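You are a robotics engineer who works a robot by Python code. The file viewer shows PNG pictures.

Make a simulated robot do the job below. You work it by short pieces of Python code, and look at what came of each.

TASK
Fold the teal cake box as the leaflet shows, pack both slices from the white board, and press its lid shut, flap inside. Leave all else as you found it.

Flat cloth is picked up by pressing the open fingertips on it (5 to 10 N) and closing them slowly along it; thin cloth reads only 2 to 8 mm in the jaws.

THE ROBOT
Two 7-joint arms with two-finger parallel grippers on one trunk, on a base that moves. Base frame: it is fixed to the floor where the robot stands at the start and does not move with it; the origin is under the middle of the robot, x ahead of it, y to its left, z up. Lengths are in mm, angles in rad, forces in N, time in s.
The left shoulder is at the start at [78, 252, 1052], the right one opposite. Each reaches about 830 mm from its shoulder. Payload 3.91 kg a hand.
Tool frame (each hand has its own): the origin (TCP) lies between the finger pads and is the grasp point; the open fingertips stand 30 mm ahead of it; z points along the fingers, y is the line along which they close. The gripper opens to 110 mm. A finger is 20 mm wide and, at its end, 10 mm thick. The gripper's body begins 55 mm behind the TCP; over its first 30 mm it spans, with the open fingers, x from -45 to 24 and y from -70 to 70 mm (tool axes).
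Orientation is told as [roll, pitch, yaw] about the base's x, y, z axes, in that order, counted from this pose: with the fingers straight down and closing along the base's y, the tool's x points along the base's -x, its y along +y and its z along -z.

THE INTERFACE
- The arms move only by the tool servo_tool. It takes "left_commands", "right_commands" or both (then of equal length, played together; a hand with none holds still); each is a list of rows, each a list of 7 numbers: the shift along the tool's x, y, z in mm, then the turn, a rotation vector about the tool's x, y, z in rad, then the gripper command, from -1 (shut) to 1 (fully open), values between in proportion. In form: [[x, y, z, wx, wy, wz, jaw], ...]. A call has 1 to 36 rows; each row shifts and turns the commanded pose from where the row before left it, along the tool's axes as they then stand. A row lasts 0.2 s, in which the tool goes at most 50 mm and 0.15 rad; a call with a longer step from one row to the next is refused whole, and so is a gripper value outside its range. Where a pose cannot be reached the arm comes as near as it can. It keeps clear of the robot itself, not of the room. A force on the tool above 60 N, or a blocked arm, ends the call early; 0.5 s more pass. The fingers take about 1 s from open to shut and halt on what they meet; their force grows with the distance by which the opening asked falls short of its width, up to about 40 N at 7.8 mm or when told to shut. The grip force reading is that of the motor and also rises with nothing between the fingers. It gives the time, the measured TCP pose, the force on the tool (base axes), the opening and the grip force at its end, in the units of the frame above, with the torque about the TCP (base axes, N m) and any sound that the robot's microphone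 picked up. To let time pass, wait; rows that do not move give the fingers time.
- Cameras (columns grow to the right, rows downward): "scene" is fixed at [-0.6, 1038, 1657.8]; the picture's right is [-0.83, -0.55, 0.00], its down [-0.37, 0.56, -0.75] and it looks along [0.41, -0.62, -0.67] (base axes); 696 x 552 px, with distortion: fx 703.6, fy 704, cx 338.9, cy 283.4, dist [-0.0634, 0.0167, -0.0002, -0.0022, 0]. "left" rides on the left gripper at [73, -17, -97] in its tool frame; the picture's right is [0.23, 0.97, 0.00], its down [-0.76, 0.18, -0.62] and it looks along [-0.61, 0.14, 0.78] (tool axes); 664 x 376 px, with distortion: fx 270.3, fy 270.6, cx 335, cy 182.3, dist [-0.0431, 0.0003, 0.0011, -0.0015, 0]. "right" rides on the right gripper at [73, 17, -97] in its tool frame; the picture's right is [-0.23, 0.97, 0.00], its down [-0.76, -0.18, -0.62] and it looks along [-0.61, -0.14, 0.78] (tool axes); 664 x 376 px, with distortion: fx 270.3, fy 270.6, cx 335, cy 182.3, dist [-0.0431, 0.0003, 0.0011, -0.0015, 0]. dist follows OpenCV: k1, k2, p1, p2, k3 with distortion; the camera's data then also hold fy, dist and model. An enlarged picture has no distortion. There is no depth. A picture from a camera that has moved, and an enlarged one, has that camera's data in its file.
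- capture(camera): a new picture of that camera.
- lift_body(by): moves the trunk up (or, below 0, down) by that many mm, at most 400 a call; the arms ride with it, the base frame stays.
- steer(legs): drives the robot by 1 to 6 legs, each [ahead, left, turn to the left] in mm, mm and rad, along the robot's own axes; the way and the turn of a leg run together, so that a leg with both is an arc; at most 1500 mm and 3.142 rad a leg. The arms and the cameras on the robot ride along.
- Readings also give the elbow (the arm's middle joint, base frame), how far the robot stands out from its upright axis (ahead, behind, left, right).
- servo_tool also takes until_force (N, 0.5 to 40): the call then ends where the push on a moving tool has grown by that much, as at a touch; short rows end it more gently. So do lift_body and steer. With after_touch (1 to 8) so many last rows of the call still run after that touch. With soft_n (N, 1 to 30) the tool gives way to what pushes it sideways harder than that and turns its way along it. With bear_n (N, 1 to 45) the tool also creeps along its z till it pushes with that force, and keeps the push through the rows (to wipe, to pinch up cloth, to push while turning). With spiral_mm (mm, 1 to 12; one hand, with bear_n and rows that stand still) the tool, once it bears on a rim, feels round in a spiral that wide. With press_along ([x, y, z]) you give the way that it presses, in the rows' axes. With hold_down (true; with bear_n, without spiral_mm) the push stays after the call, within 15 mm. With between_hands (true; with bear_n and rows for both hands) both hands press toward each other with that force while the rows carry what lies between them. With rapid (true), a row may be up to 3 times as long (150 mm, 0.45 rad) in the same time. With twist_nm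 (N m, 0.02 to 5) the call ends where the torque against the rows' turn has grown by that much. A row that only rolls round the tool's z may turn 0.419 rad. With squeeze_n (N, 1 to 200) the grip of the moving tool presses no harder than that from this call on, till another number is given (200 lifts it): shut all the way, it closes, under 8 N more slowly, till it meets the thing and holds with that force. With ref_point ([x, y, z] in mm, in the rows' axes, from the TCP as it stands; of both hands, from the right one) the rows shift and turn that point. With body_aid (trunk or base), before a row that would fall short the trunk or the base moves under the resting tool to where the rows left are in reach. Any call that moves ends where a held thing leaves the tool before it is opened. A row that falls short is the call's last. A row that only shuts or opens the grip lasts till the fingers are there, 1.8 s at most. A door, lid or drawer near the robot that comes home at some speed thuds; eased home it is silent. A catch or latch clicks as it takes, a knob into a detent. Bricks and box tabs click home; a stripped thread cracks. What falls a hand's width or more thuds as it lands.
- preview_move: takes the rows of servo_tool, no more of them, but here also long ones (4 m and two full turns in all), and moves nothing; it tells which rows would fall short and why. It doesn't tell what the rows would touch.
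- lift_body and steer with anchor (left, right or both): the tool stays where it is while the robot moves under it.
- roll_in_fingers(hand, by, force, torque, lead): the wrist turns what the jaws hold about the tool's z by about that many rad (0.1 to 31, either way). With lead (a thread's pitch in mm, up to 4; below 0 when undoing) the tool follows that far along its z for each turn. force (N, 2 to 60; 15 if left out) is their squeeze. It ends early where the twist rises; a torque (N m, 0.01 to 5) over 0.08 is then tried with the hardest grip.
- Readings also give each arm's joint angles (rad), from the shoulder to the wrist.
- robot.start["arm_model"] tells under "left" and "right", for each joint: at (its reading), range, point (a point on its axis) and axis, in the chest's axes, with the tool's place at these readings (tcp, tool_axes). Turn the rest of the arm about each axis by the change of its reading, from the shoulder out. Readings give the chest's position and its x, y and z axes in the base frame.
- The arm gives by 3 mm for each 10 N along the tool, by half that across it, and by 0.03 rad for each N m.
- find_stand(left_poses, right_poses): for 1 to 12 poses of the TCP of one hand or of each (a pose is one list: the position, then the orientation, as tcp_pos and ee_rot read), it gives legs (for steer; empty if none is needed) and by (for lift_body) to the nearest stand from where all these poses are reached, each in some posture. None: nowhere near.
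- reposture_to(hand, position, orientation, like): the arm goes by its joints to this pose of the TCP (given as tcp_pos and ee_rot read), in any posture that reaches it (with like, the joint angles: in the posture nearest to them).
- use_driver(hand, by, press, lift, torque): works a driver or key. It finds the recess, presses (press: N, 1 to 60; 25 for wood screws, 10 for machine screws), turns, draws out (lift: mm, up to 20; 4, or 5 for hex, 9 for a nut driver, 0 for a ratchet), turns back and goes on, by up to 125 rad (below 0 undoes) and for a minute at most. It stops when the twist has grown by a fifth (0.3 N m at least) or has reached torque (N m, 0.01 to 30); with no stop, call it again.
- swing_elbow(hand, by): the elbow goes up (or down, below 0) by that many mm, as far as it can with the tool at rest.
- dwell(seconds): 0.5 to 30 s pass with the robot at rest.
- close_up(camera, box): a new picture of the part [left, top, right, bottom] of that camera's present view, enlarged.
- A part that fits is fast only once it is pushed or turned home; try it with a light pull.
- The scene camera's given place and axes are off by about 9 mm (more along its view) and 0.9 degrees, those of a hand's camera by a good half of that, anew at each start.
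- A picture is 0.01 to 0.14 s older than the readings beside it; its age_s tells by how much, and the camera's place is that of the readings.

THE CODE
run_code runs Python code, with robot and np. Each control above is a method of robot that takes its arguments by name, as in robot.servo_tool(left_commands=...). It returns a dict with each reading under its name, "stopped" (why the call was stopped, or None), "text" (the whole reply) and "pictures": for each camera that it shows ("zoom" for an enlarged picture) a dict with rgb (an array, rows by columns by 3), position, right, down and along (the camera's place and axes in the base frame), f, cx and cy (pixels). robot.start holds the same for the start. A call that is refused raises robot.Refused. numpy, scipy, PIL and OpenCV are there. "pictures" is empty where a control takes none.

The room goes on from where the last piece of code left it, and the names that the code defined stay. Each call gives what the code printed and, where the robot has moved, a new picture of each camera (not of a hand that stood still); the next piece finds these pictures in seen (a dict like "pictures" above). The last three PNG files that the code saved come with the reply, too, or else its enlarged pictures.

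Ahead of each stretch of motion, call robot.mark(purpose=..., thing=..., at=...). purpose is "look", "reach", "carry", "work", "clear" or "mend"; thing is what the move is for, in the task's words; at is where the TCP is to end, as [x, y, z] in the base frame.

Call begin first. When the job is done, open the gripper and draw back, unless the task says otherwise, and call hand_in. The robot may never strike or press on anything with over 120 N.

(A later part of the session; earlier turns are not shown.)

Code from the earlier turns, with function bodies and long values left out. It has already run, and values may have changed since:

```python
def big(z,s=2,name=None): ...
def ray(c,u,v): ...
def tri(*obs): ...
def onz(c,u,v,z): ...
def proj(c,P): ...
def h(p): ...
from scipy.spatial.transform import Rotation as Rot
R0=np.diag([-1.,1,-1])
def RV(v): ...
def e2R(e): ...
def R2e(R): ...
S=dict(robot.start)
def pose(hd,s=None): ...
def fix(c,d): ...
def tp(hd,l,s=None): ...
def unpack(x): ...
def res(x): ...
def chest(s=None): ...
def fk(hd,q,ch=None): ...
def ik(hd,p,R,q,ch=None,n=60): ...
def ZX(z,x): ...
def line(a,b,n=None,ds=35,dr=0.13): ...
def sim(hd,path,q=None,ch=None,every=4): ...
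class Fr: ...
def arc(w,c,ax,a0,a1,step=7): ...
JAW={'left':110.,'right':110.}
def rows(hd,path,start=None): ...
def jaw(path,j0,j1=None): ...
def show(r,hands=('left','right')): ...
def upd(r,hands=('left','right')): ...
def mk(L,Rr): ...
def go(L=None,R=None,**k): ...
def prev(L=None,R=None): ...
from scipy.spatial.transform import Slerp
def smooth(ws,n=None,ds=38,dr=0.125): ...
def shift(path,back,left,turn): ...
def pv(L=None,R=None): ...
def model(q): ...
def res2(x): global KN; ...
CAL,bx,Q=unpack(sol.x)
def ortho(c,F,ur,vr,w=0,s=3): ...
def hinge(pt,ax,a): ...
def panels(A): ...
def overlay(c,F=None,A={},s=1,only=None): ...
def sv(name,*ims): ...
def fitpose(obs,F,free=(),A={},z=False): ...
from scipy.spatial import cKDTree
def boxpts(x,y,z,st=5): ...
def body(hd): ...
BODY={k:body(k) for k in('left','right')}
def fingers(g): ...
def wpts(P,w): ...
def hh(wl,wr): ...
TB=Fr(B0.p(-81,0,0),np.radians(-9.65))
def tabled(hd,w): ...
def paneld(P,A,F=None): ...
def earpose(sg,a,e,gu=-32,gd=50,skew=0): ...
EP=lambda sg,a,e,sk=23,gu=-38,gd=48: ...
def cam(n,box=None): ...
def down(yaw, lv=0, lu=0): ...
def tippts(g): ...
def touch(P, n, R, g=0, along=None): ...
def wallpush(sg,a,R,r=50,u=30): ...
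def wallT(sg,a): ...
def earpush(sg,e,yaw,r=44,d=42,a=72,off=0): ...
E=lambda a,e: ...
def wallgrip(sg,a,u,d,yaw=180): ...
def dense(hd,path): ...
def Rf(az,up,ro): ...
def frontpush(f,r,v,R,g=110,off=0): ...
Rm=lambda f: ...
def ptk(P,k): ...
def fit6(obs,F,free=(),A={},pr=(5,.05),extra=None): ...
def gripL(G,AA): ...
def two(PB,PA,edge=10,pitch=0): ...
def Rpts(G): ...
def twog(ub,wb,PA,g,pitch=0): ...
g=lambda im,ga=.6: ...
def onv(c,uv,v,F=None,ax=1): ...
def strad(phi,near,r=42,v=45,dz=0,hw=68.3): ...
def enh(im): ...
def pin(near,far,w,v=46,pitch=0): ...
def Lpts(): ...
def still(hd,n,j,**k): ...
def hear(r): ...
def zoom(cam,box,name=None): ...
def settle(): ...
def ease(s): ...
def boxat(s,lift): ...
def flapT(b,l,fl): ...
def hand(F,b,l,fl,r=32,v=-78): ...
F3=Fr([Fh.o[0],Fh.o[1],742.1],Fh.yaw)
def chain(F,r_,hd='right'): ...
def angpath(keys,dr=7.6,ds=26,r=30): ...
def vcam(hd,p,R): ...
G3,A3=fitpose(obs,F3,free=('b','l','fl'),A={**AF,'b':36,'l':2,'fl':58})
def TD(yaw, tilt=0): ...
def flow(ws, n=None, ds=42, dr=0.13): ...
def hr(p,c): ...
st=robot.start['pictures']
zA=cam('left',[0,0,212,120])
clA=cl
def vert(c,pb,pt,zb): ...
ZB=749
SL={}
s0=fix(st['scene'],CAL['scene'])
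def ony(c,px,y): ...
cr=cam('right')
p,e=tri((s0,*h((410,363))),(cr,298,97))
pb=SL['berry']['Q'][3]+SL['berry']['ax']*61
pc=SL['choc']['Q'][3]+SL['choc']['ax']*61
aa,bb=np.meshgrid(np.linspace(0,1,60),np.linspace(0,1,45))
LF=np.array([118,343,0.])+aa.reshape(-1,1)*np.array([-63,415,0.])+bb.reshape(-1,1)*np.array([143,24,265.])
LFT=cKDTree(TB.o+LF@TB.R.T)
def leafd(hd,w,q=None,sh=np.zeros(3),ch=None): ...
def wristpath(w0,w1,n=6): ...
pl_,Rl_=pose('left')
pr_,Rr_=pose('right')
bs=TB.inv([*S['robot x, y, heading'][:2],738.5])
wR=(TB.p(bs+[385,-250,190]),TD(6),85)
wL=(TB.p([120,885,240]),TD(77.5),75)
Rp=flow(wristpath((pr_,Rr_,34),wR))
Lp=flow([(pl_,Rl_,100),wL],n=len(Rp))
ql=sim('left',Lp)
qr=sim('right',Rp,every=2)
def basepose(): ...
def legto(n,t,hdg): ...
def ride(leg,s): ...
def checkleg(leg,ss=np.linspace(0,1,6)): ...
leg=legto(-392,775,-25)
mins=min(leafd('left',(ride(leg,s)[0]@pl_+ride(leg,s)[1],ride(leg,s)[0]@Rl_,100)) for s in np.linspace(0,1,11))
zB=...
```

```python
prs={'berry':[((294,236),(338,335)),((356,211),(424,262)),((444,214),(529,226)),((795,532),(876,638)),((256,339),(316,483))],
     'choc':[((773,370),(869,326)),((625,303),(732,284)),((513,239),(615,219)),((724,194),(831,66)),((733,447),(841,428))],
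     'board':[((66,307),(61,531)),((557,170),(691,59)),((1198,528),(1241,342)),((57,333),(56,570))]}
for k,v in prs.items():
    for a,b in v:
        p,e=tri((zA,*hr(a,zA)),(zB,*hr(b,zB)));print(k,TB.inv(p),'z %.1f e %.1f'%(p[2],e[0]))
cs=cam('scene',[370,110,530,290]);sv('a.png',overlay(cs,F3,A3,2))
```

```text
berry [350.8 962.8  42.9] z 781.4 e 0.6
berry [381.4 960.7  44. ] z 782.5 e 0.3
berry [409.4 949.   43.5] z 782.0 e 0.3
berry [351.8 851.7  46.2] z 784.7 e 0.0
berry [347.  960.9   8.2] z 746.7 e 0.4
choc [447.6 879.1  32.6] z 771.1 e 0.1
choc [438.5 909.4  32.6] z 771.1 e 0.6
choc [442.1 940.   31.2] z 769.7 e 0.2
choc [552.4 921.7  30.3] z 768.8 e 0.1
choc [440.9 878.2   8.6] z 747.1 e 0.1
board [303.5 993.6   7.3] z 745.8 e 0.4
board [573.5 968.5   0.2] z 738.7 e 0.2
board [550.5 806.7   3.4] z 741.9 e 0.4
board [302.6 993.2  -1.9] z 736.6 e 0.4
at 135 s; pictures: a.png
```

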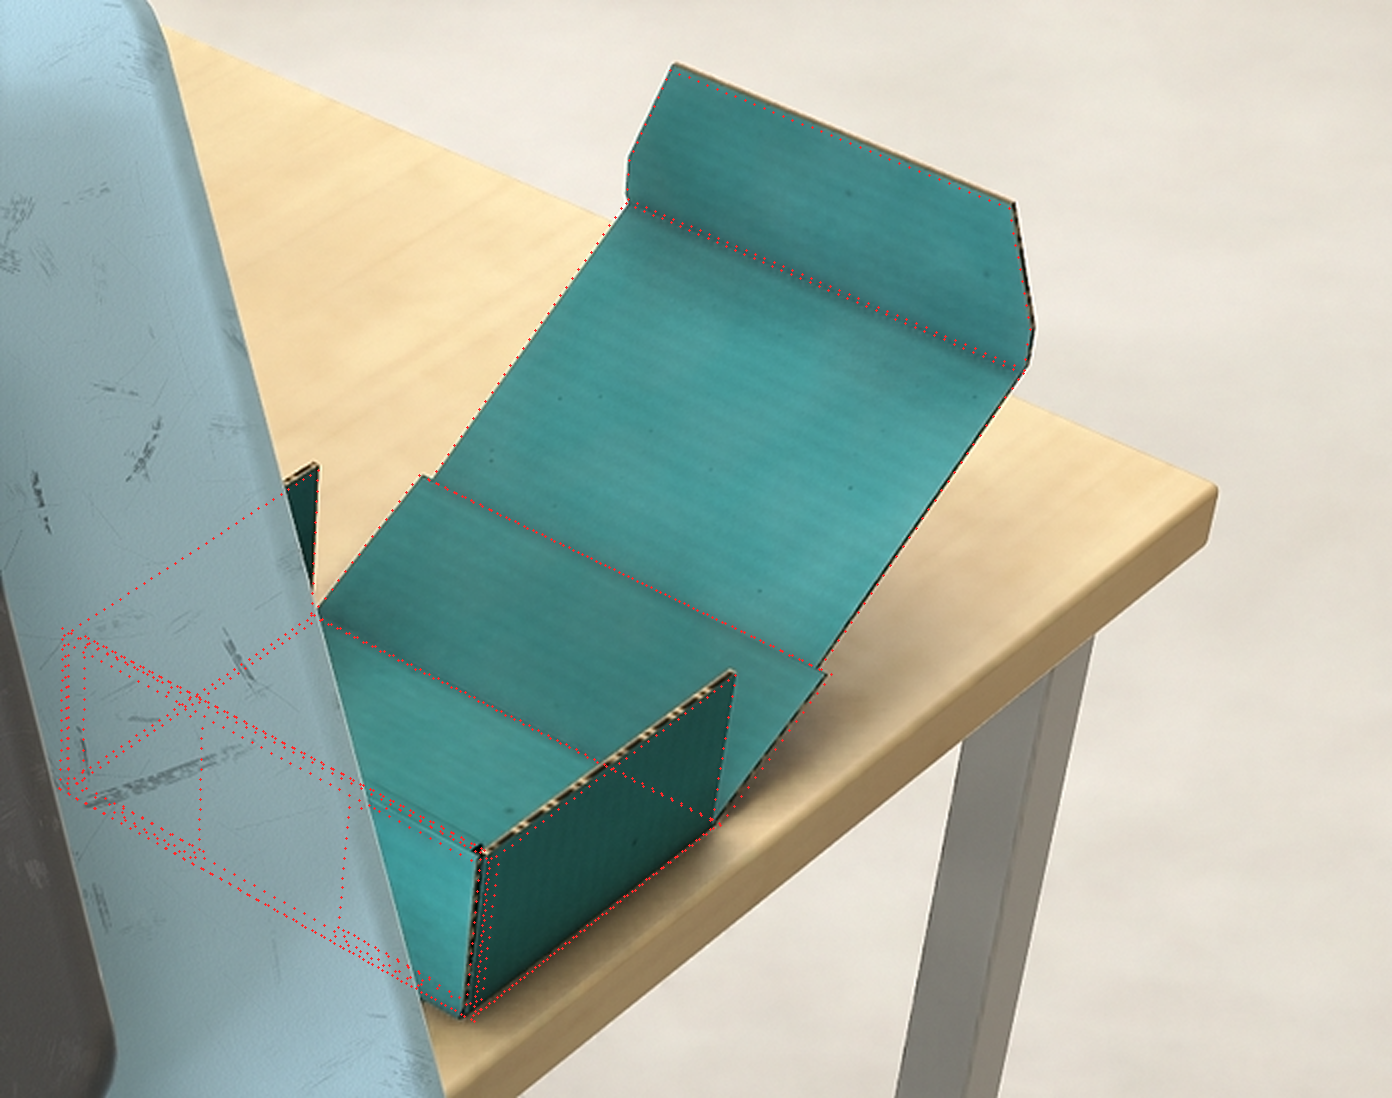

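```python
obs=[(cs,('fl',2),h((674,66))),(cs,('fl',3),h((1012,205))),(cs,('b',2),h((826,673))),(cs,('b',1),h((421,476))),(cs,('sL',2),h((315,463))),(cs,('sR',2),h((729,669))),(cs,('sR',3),h((480,848)))]
G4,A4=fitpose(obs,F3,free=('b','l','fl'),A=A3);print(F3.inv(G4.o),np.degrees(G4.yaw-F3.yaw))
pl_,Rl_=pose('left')
w1=(TB.p([300,930,235]),TD(55,14),80);w2=(TB.p([365,912,105]),TD(77.5),66)
Lp=flow([(pl_,Rl_,100),w1,w2],ds=36)
q=S['left_joint angles'];o=[]
for w in Lp: q=ik('left',w[0],w[1],q)[0];o.append(leafd('left',w,q))
print(o,pv(Lp+[(TB.p([365,912,42]),TD(77.5),66)]))
if min(min(x) for x in o)>40:
    r=hear(go(L=Lp));settle()
    clC=cam('left');sv('a.png',big(clC,2)[::-1,::-1].copy())
```

```text
fit [539.7  43.4 742.1] -100.26 deg {'sL': 89.0, 'sR': 89.0, 'eL': 90.0, 'eR': 90.0, 'f': 90.0, 's1': 90.0, 's2': 90.0, 'b': 23.4, 'l': 9.5, 'fl': 57.8} res [ 0.5  0.1 -0.5 -0.1  0.8  0.7 -0.4 -0.7 -0.1 -1.  -0.  -1.3 -0.1  1.9
  0. ]
[3.2 5.3 0. ] -0.40266274649752376
[(51, 128), (60, 125), (43, 126), (48, 132), (65, 141), (79, 149), (96, 149), (113, 146), (131, 143), (152, 142)] every row is in reach
t 138.0 stopped None {"left joints allow a turn about the tool's z of": [1.745, -4.014]}
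  left [930.2, 837.4, 843.9] box [415.  887.1 101.8] F [0.7, 0.8, 0.7] T [-0.01, 0.01, -0.04] w 65.0 0.0 q [2.14, 0.86, -1.62, 1.07, -1.54, 1.52, -1.14] el [698.8, 1040.3, 1045.7]
  right [455.4, 425.0, 916.6] box [-18.9 431.9 174.5] F [0.7, -0.1, 0.2] T [0.0, -0.03, 0.02] w 34.4 0.0 q [0.99, 0.66, -0.99, 2.5, -0.7, -1.4, 0.39] el [81.0, 349.7, 803.7]
  err left [1.  1.8 0.4] 0.007
at 138 s; pictures: scene, left, a.png
```

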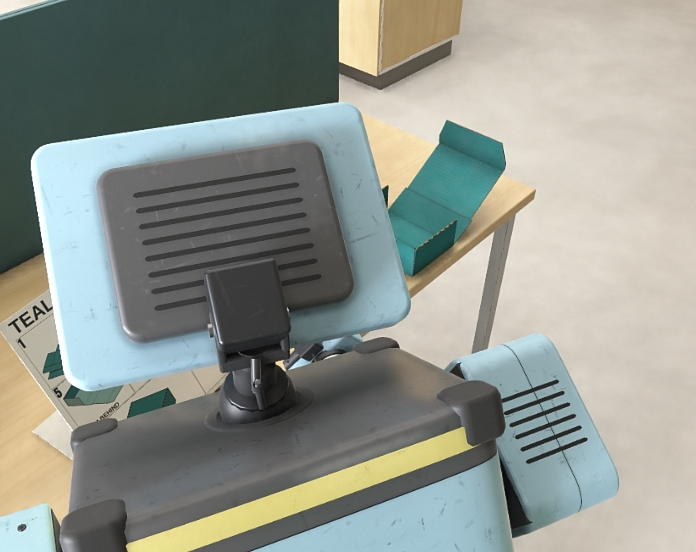

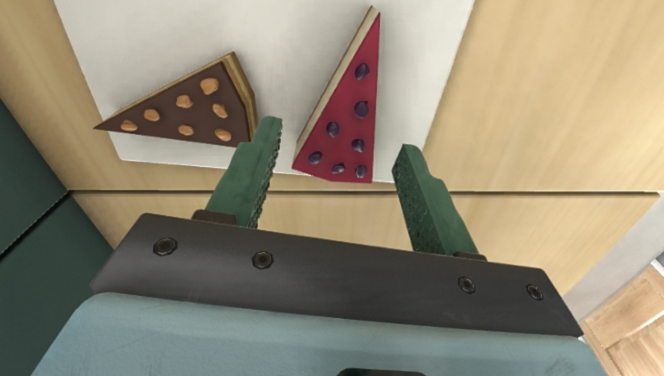

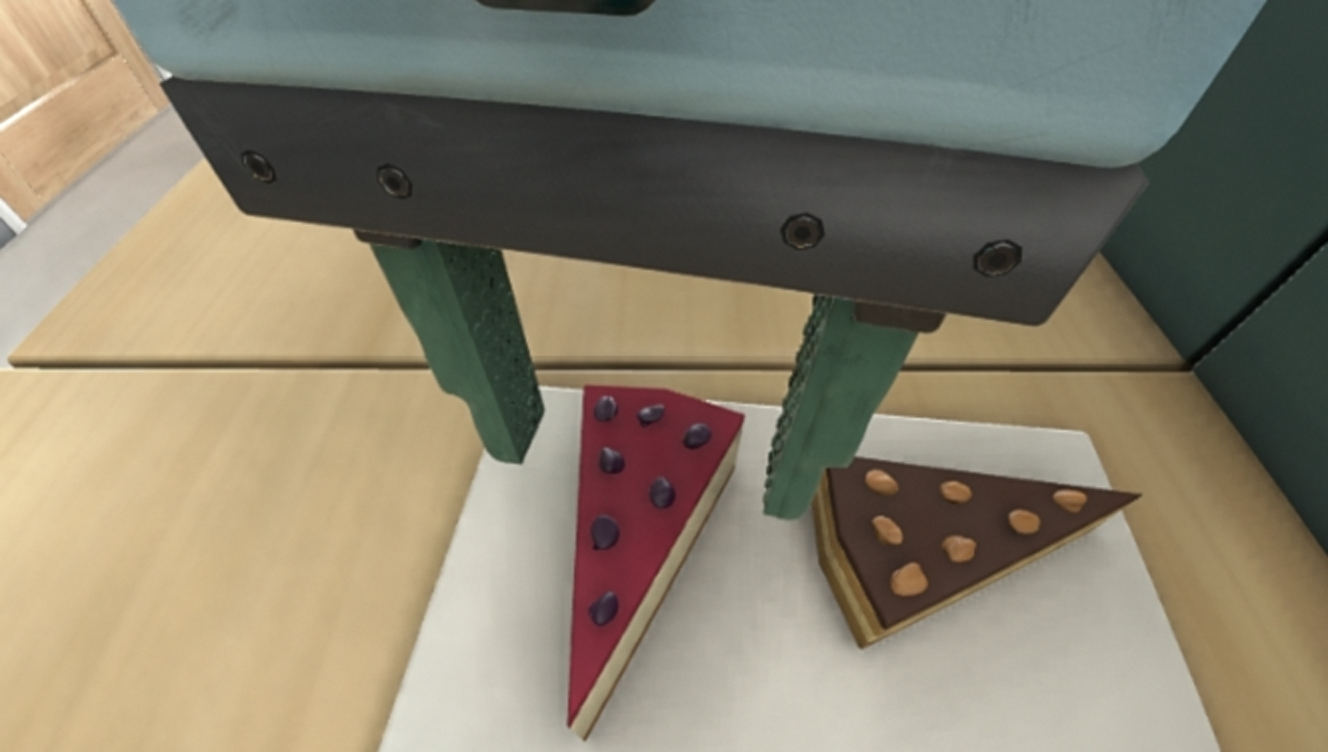

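```python
pC={'berry':[(585,386),(669,389),(745,415),(567,726)],'choc':[(885,629),(838,540),None,(1142,494)]}
for k in pC:
    for (a,b),c_ in zip(prs[k],pC[k]):
        if c_ is None: continue
        p,e=tri((zB,*hr(b,zB)),(clC,*hr(c_,clC)));p3,e3=tri((zA,*hr(a,zA)),(clC,*hr(c_,clC)));print(k,TB.inv(p),'z %.1f e %.1f'%(p[2],e[0]),TB.inv(p3),'z %.1f'%p3[2])
p,e=tri((zB,*hr((841,428),zB)),(clC,*hr((863,648),clC)));print('choc foot z',p[2],e)
p,e=tri((zA,*hr((729,653),zA)),(clC,*hr((585,741),clC)));print('berry foot z',p[2],e)
Qb=np.array([onz(clC,*hr(x,clC),785.0) for x in pC['berry']]);axb=(Qb[0]+Qb[2])/2-Qb[3];axb/=np.linalg.norm(axb)
print(TB.inv(Qb),np.linalg.norm(Qb[:3]-Qb[3],axis=1),np.linalg.norm(Qb[0]-Qb[2]),np.degrees(np.arctan2(axb[1],axb[0])-TB.yaw),TB.inv(Qb[3]+axb*62),TB.inv(pose('left')[0]))
```

```text
berry [342.9 959.1  50.6] z 789.1 e 0.3 [342.4 959.8  48. ] z 786.5
berry [373.3 957.1  51. ] z 789.5 e 0.2 [373.2 958.1  48.6] z 787.1
berry [399.2 945.2  51.6] z 790.1 e 0.2 [399.6 946.4  48.7] z 787.2
berry [347. 852.  51.] z 789.5 e 0.7 [346.8 852.   49.2] z 787.7
choc [432.8 876.9  43.6] z 782.1 e 0.1 [434.5 877.6  39.1] z 777.6
choc [425.5 904.9  42.1] z 780.6 e 1.0 [426.8 906.7  38.1] z 776.6
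choc [531.  917.6  42.8] z 781.3 e 0.0 [535.9 919.4  37.6] z 776.1
choc foot z 751.2172737078237 [0.49458447616043577, 0.49458447616032414]
berry foot z 750.4485001358913 [0.8146233718380911, 0.8146233718378388]
[[342.2 961.9  46.5]
 [373.3 960.4  46.5]
 [400.1 948.5  46.5]
 [346.4 853.1  46.5]] [108.9 110.6 109.5] 59.487452622117125 76.36279825483624 [361.  913.4  46.5] [365.6 913.7 104.8]
at 138 s; pictures: none, as the robot has not moved
```

```python
pgb=TB.p([361.4,912.3,0]);pgb[2]=784.5;Rgb=TD(76.6)
Lp=jaw(line(pose('left'),(pgb,Rgb),n=3),65,58)+[(pgb,Rgb,0)]
r=hear(go(L=Lp,squeeze_n=4));settle();print(TB.inv(pose('left')[0]),pose('left')[0])
clD=cam('left');sv('a.png',g(big(clD,2))[::-1,::-1].copy())
```

```text
t 140.5 stopped None {"left joints allow a turn about the tool's z of": [1.745, -4.014]}
  left [925.6, 837.1, 782.2] box [410.4 886.4  40.1] F [-0.4, -0.1, 0.4] T [-0.02, -0.03, 0.0] w 39.7 2.8 q [2.04, 0.85, -1.63, 1.07, -1.56, 1.41, -1.16] el [697.5, 1038.8, 1022.3]
  right [455.5, 424.8, 916.4] box [-18.8 431.7 174.3] F [0.9, -0.1, 0.1] T [0.01, -0.03, 0.02] w 34.4 0.0 q [0.99, 0.66, -0.99, 2.5, -0.7, -1.4, 0.39] el [81.0, 349.7, 803.7]
  err left [-0.1  0.6 -2.3] 0.009
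[360.9 912.9  45.1] [925.3 837.2 783.6]
at 141 s; pictures: scene, left, a.png
```

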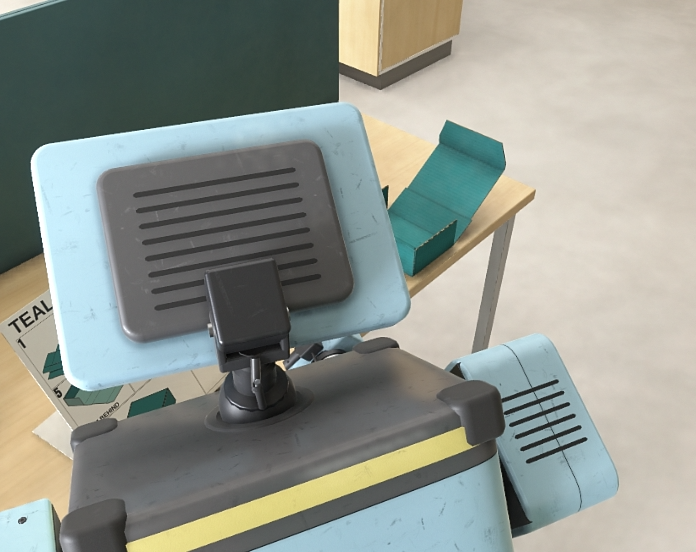

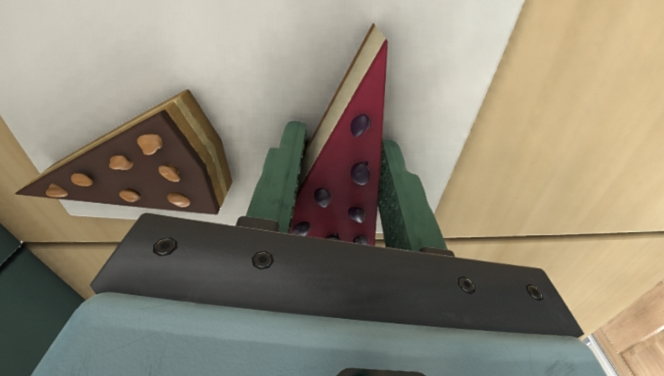

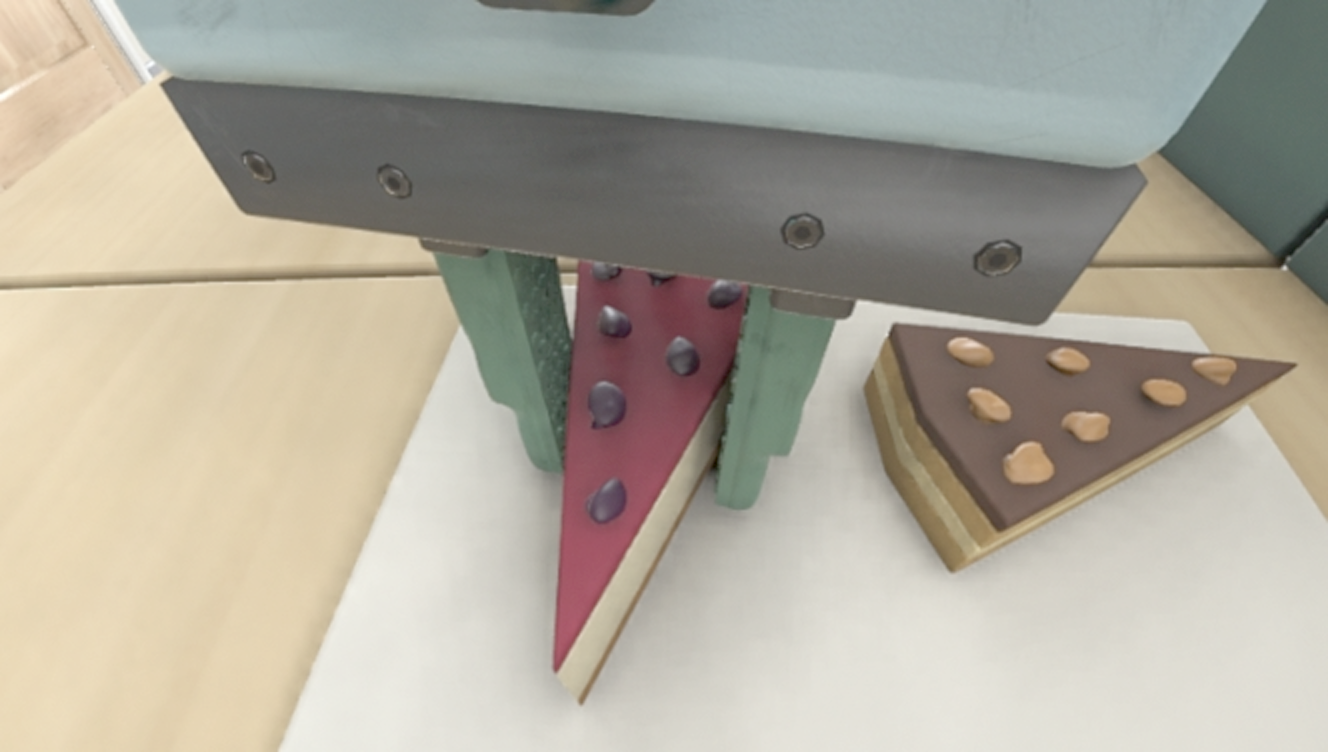

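```python
pG,RG_=pose('left')
tipb=onz(clD,*hr((553,671),clD),787.5);print('tip in tool',RG_.T@(tipb-pG),vert(clD,(581,706),(553,671),749.7))
chD=[(1001,532),(891,324),(1298,365)]
for (a,b),c_ in zip([prs['choc'][i] for i in(0,2,3)],chD): print(TB.inv(tri((zA,*hr(a,zA)),(clD,*hr(c_,clD)))[0]),TB.inv(tri((zB,*hr(b,zB)),(clD,*hr(c_,clD)))[0]))
print(vert(clD,(954,573),(1001,532),749.7))
pPb=G4.p([108,31,0]);pPb[2]=742.1+(pG[2]-749.7)
robot.mark(purpose='carry',thing='berry slice into the teal cake box',at=[float(x) for x in pPb])
r=hear(go(L=[(pG+[0,0,d],RG_,0) for d in(3,12,30)]));settle()
clE=cam('left');sv('a.png',g(big(clE,2))[::-1,::-1].copy())
```

```text
tip in tool [60.6 -0.2 -3.9] (array([346.6, 854. ,  11.2]), np.float64(37.257762201180185), np.float64(0.05680221821020604))
[433.5 877.8  39.9] [430.1 876.5  45.5]
[427.8 937.   39.4] [426.5 935.2  43.1]
[532.7 918.8  39.9] [527.8 916.9  44.5]
(array([437. , 880.3,  11.2]), np.float64(24.098339004215973), np.float64(0.25548997770255394))
t 141.6 stopped None {"left joints allow a turn about the tool's z of": [1.745, -4.014]}
  left [926.0, 836.1, 813.5] box [410.9 885.4  71.4] F [-0.4, 0.0, -0.5] T [0.03, 0.03, -0.02] w 36.3 3.1 q [2.08, 0.87, -1.62, 1.09, -1.56, 1.47, -1.14] el [698.8, 1044.6, 1031.1]
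  right [455.6, 424.7, 916.3] box [-18.7 431.6 174.2] F [0.7, 0.8, -0.1] T [-0.01, -0.03, -0.02] w 34.4 0.1 q [0.99, 0.66, -0.99, 2.5, -0.7, -1.4, 0.39] el [81.0, 349.7, 803.7]
  err left [ 0.7 -1.1 -0.1] 0.003
at 142 s; pictures: scene, left, a.png
```

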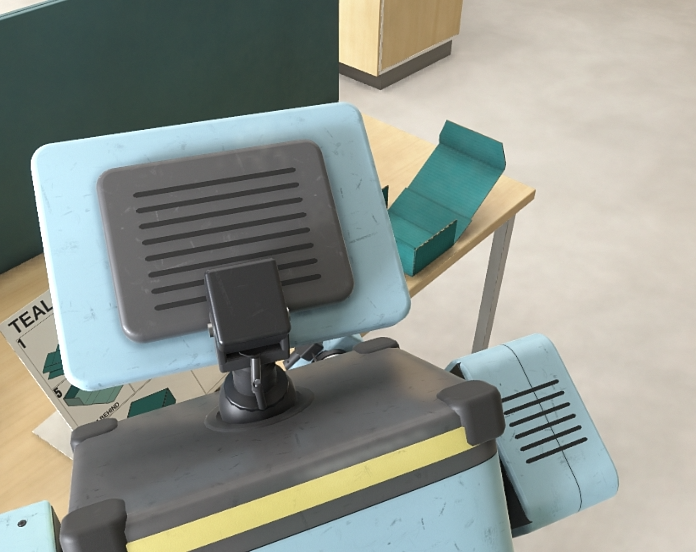

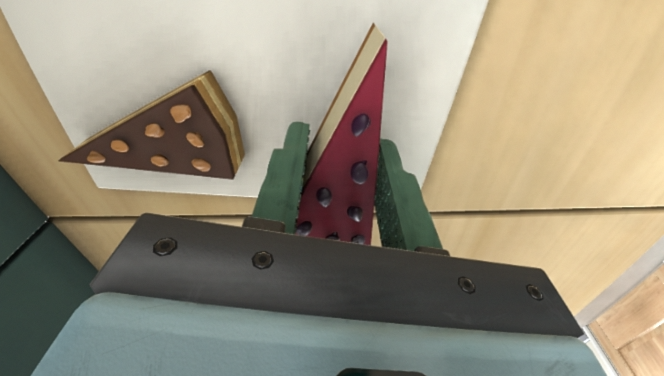

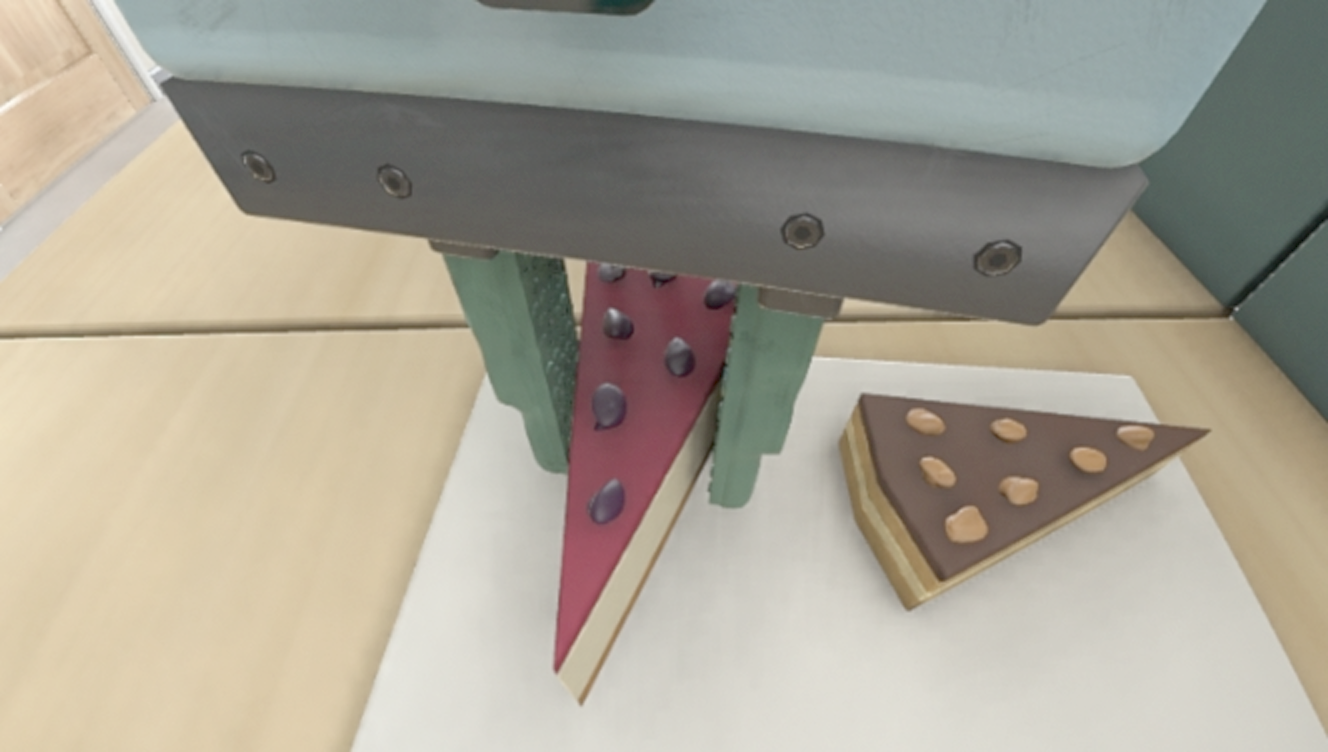

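```python
p0,R0_=pose('left')
r=hear(go(L=[(p0+TB.R@d,R0_,0) for d in([0,0,5],[-2,1,11],[-5,2,18])],squeeze_n=2.8));settle()
clE2=cam('left');sv('a.png',g(big(clE2,2))[::-1,::-1].copy())
w0=(*pose('left'),36)
wC=(TB.p([45,905,185]),TD(12),36)
Lp=flow([w0,(TB.p([260,935,150]),TD(52),36),wC],ds=32,dr=.1)
q=S['left_joint angles'];o=[]
for w in Lp: q=ik('left',w[0],w[1],q)[0];o.append(leafd('left',w,q))
print(o,q.round(2).tolist(),pv(Lp))
```

```text
t 142.6 stopped None {"left joints allow a turn about the tool's z of": [1.745, -4.014]}
  left [918.9, 838.8, 831.1] box [403.6 887.4  89. ] F [-0.5, 0.0, -1.6] T [0.0, 0.0, 0.02] w 36.3 2.9 q [2.11, 0.89, -1.61, 1.14, -1.56, 1.51, -1.12] el [696.6, 1050.1, 1041.3]
  right [455.6, 424.7, 916.3] box [-18.7 431.6 174.2] F [-0.1, 0.2, -0.3] T [0.0, 0.03, -0.03] w 34.4 0.1 q [0.99, 0.66, -0.99, 2.5, -0.7, -1.4, 0.39] el [81.0, 349.7, 803.7]
  err left [-1.5 -0.8  0.1] 0.003
[(118, 139), (95, 134), (80, 130), (67, 124), (54, 118), (59, 113), (77, 113), (71, 116), (75, 123), (84, 134), (93, 148), (111, 165)] [2.31, 1.33, -1.49, 2.46, -1.36, 1.69, -1.35] every row is in reach
at 143 s; pictures: scene, left, a.png
```

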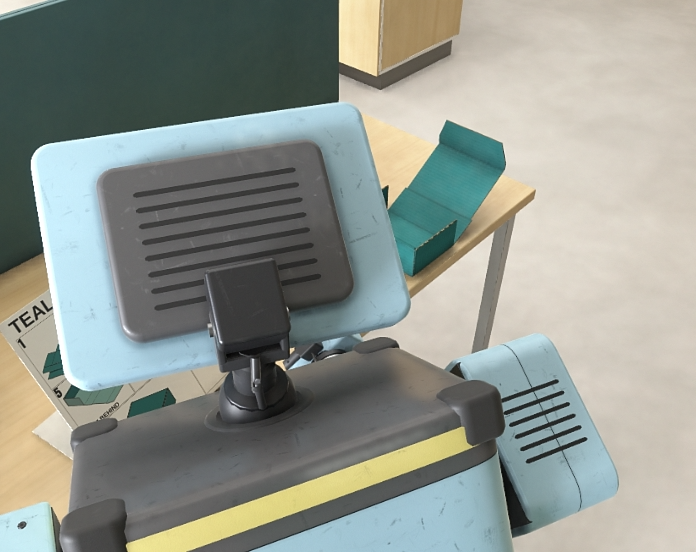

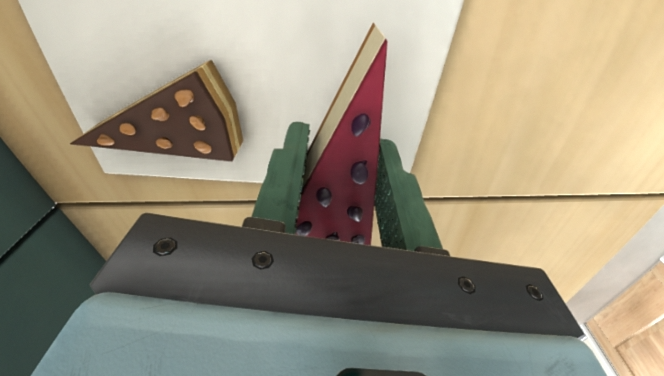

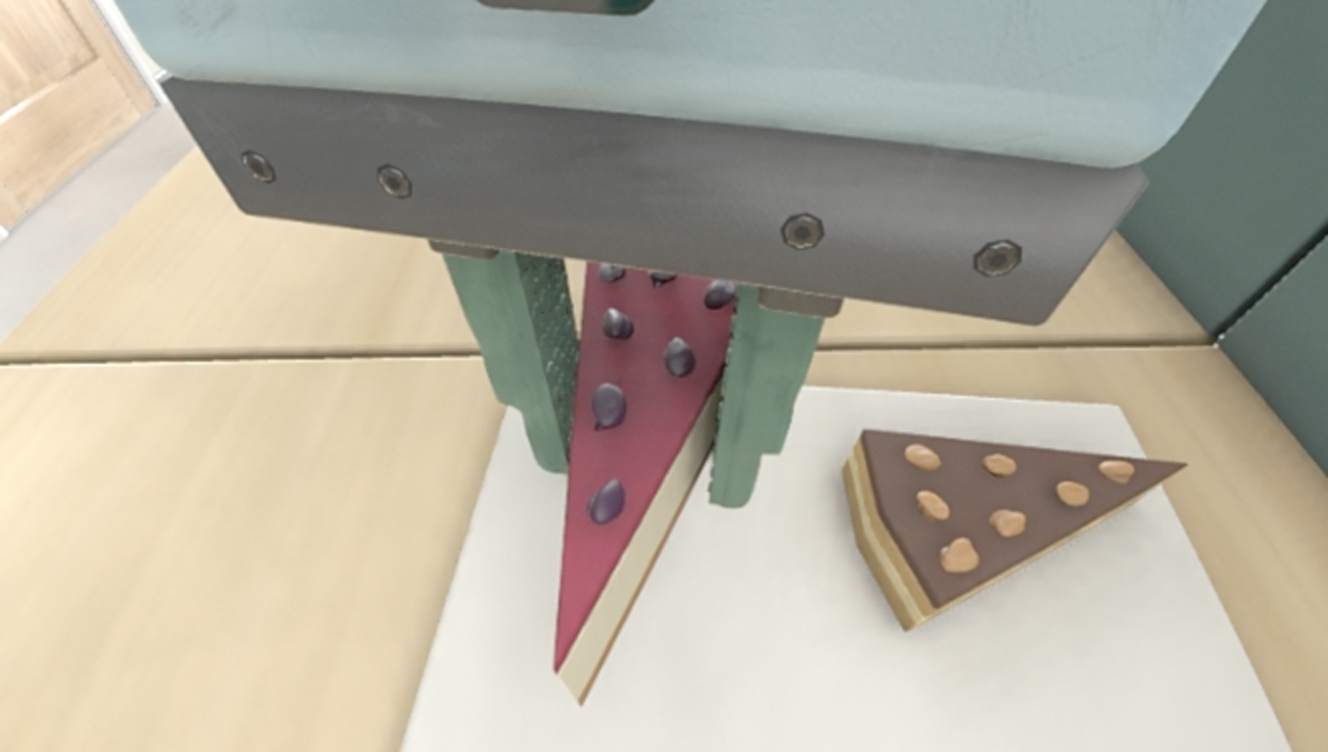

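```python
SLP=np.array([(x,s*(61-x)*.283,z) for x in np.linspace(-48,61,14) for s in(-1,0,1) for z in(-4,15,34)])
wC=(TB.p([35,810,185]),TD(12),0)
Lp=flow([(*pose('left'),0),(TB.p([260,935,150]),TD(52),0),(TB.p([100,905,180]),TD(22),0),wC],ds=32,dr=.1)
q=S['left_joint angles'];o=[]
for w in Lp: q=ik('left',w[0],w[1],q)[0];o.append((*leafd('left',(w[0],w[1],36),q),round(LFT.query(wpts(SLP,w))[0].min())))
t_=pv(Lp);print(o,q.round(2).tolist(),t_)
if min(min(x) for x in o)>38 and t_.startswith('every'):
    r=hear(go(L=Lp));settle()
    leg=legto(-505,95,-25);print(leg);checkleg(leg,np.linspace(0,1,9))
    print(min(LFT.query(wpts(SLP,pose('left'))@ride(leg,s)[0].T+ride(leg,s)[1])[0].min() for s in np.linspace(0,1,41)))
```

```text
[(119, 140, 198), (97, 136, 177), (81, 131, 158), (68, 125, 141), (53, 117, 126), (56, 110, 114), (72, 108, 111), (66, 111, 115), (70, 118, 121), (76, 128, 119), (77, 135, 105), (77, 135, 81), (79, 136, 59), (79, 139, 47)] [2.3, 0.97, -1.51, 2.36, -1.37, 1.64, -1.1] every row is in reach
t 145.8 stopped None {"left joints allow a turn about the tool's z of": [1.92, -4.189]}
  left [586.2, 788.2, 923.8] box [ 77.1 805.8 181.7] F [0.1, -0.1, -1.6] T [0.01, 0.02, 0.02] w 36.3 2.8 q [2.3, 0.97, -1.51, 2.36, -1.38, 1.64, -1.09] el [687.3, 1081.6, 1085.2]
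  right [455.6, 424.9, 916.4] box [-18.7 431.8 174.3] F [-0.7, -0.4, -0.4] T [0.02, 0.02, 0.01] w 34.4 0.1 q [0.98, 0.66, -0.99, 2.5, -0.7, -1.4, 0.4] el [77.8, 349.2, 801.9]
  err left [-0.6 -2.2  0.3] 0.003
[181.24850781605105, -660.6826168126946, 0.00524341418396479]
0.0 left [ 34. 808. 185.] (79, 140) 686 right [-31. 426. 178.] (163, 283) 342
0.1 left [ 19. 724. 185.] (99, 136) 605 right [-46. 342. 178.] (187, 307) 268
0.2 left [  5. 640. 185.] (123, 133) 525 right [-60. 258. 178.] (218, 331) 202
0.4 left [-10. 556. 185.] (147, 130) 447 right [-75. 174. 178.] (270, 356) 145
0.5 left [-25. 472. 185.] (171, 131) 373 right [-89.  90. 178.] (320, 394) 113
0.6 left [-39. 388. 185.] (195, 154) 304 right [-104.    6.  178.] (380, 443) 123
0.8 left [-54. 304. 185.] (221, 177) 232 right [-118.  -78.  178.] (448, 501) 133
0.9 left [-68. 219. 185.] (254, 201) 166 right [-132. -163.  178.] (522, 565) 142
1.0 left [-83. 135. 185.] (306, 225) 127 right [-146. -247.  178.] (599, 634) 128
45.819725253739186
at 146 s; pictures: scene, left
```

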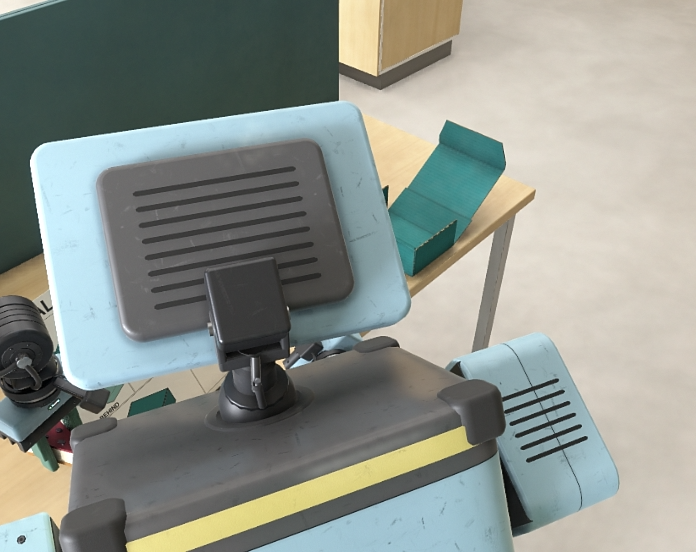

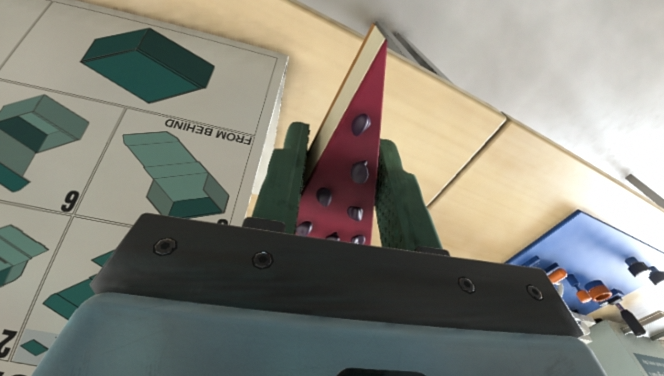

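```python
leg=legto(-445,150,-25.3);checkleg(leg,np.linspace(0,1,5))
r=hear(upd(robot.steer(legs=[leg])));settle()
print(TB.inv(basepose()[0]),np.degrees(basepose()[1]-TB.yaw),TB.inv(pose('left')[0]))
def BD(F,yaw,lu=0,lv=0): # fingers down; yaw 0 = camera toward -v; wrist leans to +u by lu, to +v by lv
    return F.R@RV(np.radians([-lv,lu,0]))@RV([0,0,np.radians(90+yaw)])@R0
wP=(G4.p([107,30,pG[2]-749.7]),BD(G4,12),0)
print(G4.inv(wpts(np.array([[61,0,34],[-44,30,34],[-48,0,34],[-44,-30,34]]),wP)))
wH=(G4.p([100,24,120]),wP[1],0)
Lp=flow([(*pose('left'),0),(G4.p([50,-15,150]),wP[1],0),wH],ds=32);print(pv(Lp+[wP]))
for g_ in(37,50):print({k:round(v) for k,v in paneld(wpts(np.vstack([BODY['left'],fingers(g_)]),wP),A4,G4).items()})
```

```text
0.0 left [ 34. 808. 185.] (79, 140) 686 right [-31. 426. 178.] (163, 283) 342
0.2 left [ 20. 653. 185.] (108, 122) 537 right [-46. 271. 178.] (201, 316) 208
0.5 left [  6. 498. 185.] (141, 104) 393 right [-60. 116. 178.] (284, 359) 104
0.8 left [ -8. 343. 185.] (174, 132) 260 right [-74. -39. 178.] (394, 444) 102
1.0 left [-23. 188. 185.] (234, 164) 128 right [ -88. -194.  178.] (527, 558) 88
t 151.5 stopped None {}
  left [425.6, 187.8, 923.5] box [-26.2 192.9 181.4] F [-0.6, 1.0, -2.2] T [-0.02, 0.01, 0.02] w 36.3 3.1 q [2.3, 0.97, -1.51, 2.36, -1.38, 1.64, -1.09] el [528.3, 478.5, 1086.1]
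  right [296.2, -177.6, 916.2] box [-120.7 -183.   174.1] F [1.5, 0.2, 1.0] T [0.0, 0.01, -0.01] w 34.4 0.1 q [0.98, 0.66, -0.99, 2.5, -0.7, -1.4, 0.4] el [-79.9, -254.0, 803.7]
[-447.5  153.9 -738.5] -25.18583394395405 [-23.7 187.9 185.7]
[[119.7 -29.7  -0.1]
 [ 68.5  66.8  -0.1]
 [ 97.   77.   -0.1]
 [127.2  79.3  -0.1]]
every row is in reach
{'base': 4, 'sL': 29, 'eL': 38, 'sR': 61, 'eR': 52, 'f': 39, 'st': 37, 'in': 37, 'b': 5, 'l': 61, 'fl': 134}
{'base': 4, 'sL': 29, 'eL': 38, 'sR': 61, 'eR': 52, 'f': 39, 'st': 37, 'in': 37, 'b': 2, 'l': 55, 'fl': 134}
at 152 s; pictures: scene, right, left
```

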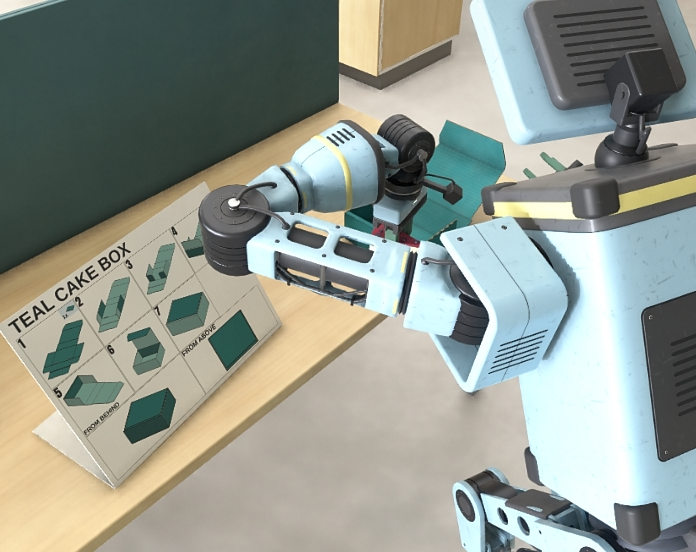

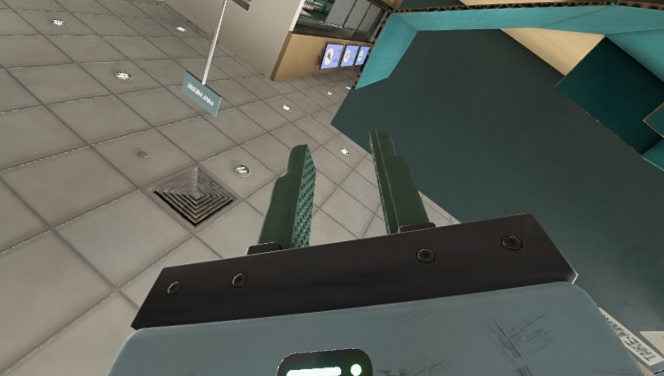

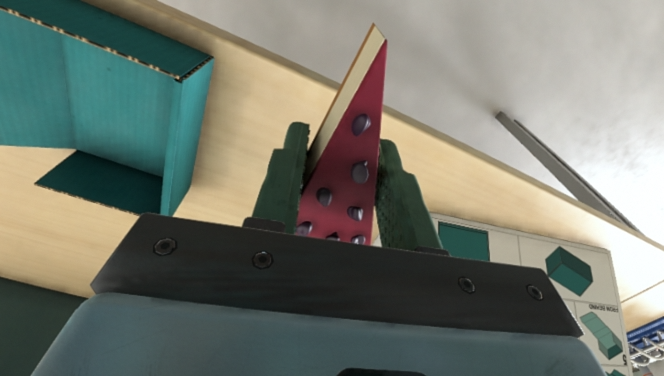

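```python
clF=cam('left');sv('b.png',g(overlay(clF,G4,A4,2))[::-1,::-1].copy())
r=hear(go(L=Lp));settle();print(G4.inv(pose('left')[0]))
clG=cam('left');sv('a.png',g(overlay(clG,G4,A4,2))[::-1,::-1].copy())
```

```text
t 153.8 stopped None {"left joints allow a turn about the tool's z of": [1.396, -4.538]}
  left [543.9, -60.8, 861.8] box [114.9 -43.4 119.7] F [-0.6, -0.3, -1.7] T [-0.02, 0.04, -0.02] w 36.3 3.0 q [2.16, 0.27, -1.59, 1.22, -1.55, 1.56, -1.55] el [509.5, 245.8, 1055.4]
  right [296.0, -178.0, 916.2] box [-120.8 -183.5  174.1] F [-1.4, -0.1, 0.6] T [0.01, -0.04, 0.0] w 34.4 0.0 q [0.98, 0.66, -0.99, 2.5, -0.7, -1.4, 0.39] el [-80.3, -255.6, 805.9]
  err left [-1.6 -1.5 -0.3] 0.008
[101.7  24.3 121. ]
at 154 s; pictures: scene, left, b.png, a.png
```

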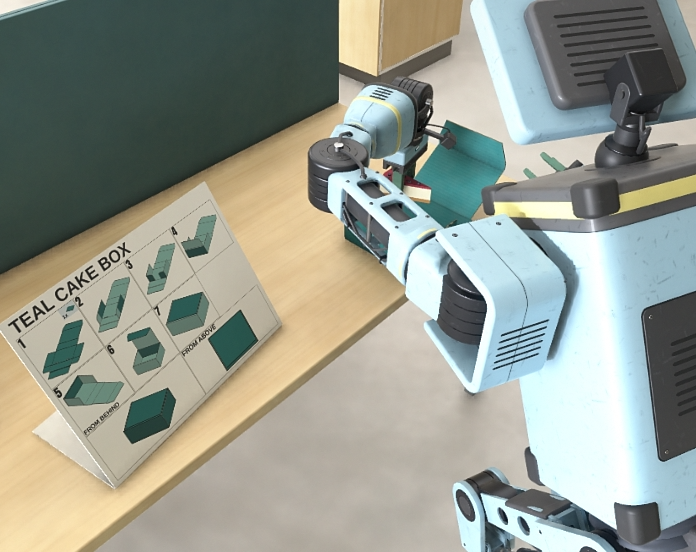

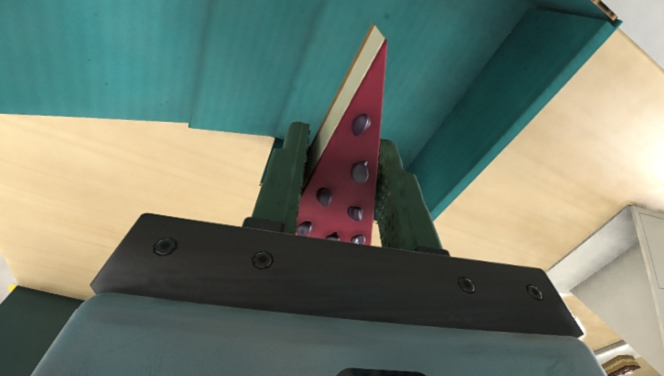

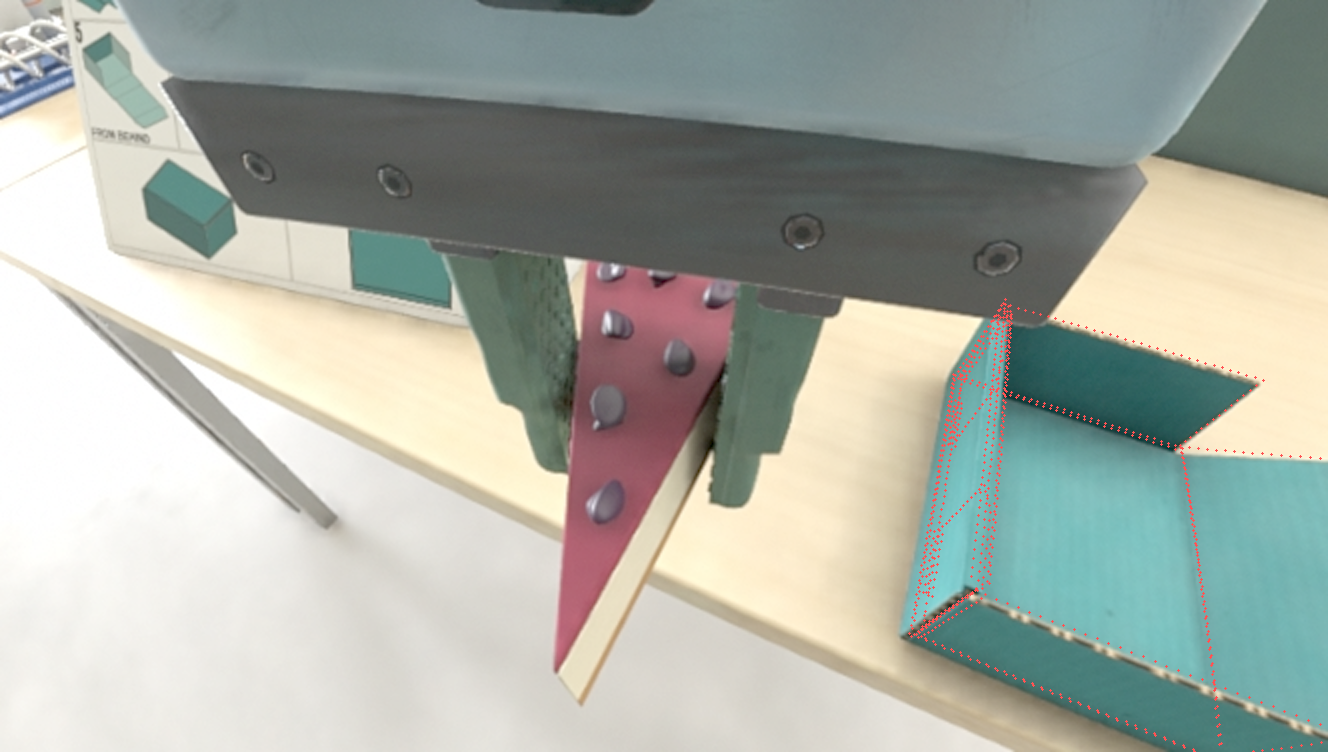

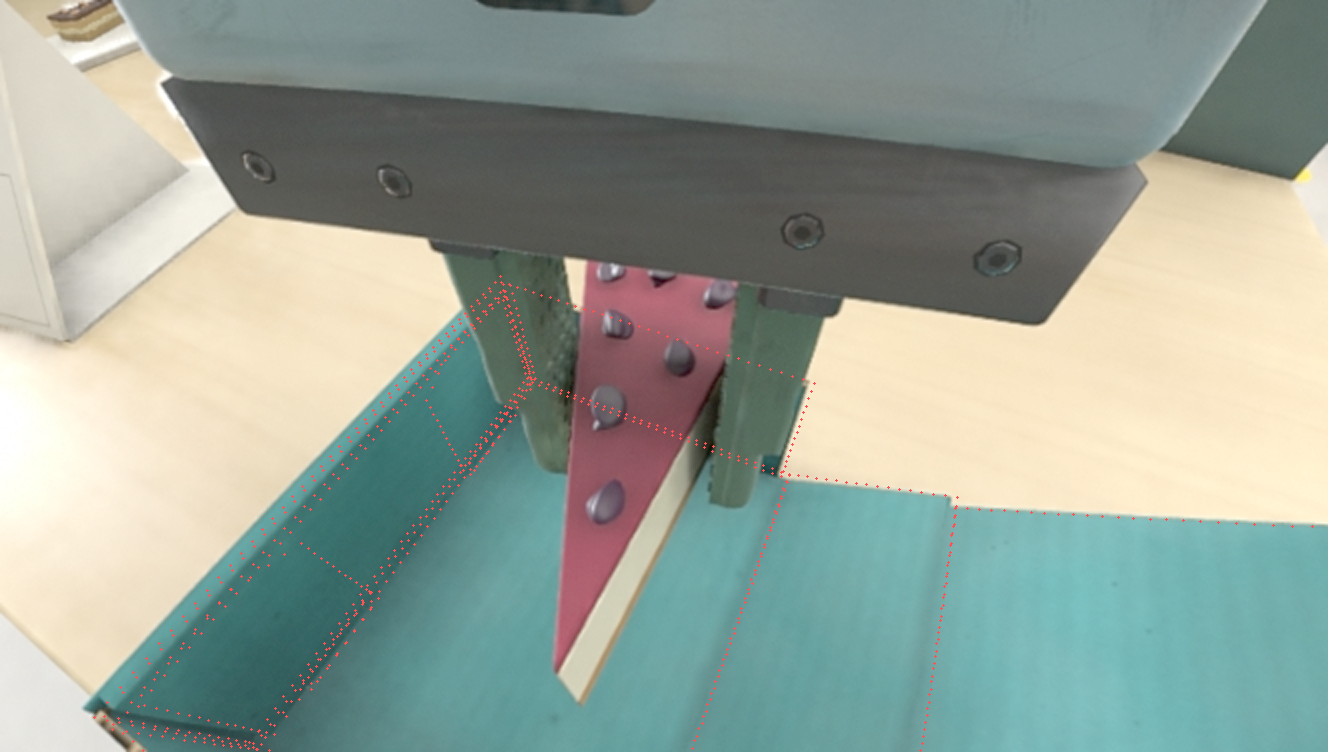

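```python
G5=Fr(G4.p([-3,-1.5,0]),G4.yaw);hb=pG[2]-749.7
RP=BD(G5,12)
Lp=[(G5.p([106,28,95]),RP,0),(G5.p([107,30,68]),RP,0),(G5.p([107,30,47]),RP,0),(G5.p([107,30,38]),RP,0),(G5.p([107,30,hb]),RP,0)]
r=hear(go(L=Lp));settle();print(G5.inv(pose('left')[0]),hb)
clH=cam('left');sv('a.png',g(overlay(clH,G5,A4,2))[::-1,::-1].copy())
```

```text
t 155.1 stopped None {"left joints allow a turn about the tool's z of": [1.396, -4.538]}
  left [549.4, -62.0, 774.0] box [120.5 -44.1  31.9] F [0.3, -0.1, -1.4] T [0.01, 0.05, 0.03] w 36.3 3.1 q [2.02, 0.25, -1.65, 1.17, -1.64, 1.43, -1.58] el [503.0, 237.3, 1010.8]
  right [296.0, -178.0, 916.2] box [-120.8 -183.5  174.1] F [0.1, 0.0, 1.0] T [-0.02, -0.01, 0.01] w 34.4 0.0 q [0.98, 0.66, -0.99, 2.5, -0.7, -1.4, 0.4] el [-80.3, -255.6, 805.9]
  err left [ 0.2  2.  -2. ] 0.006
[104.8  29.3  32. ] 33.85516000086341
at 155 s; pictures: scene, left, a.png
```

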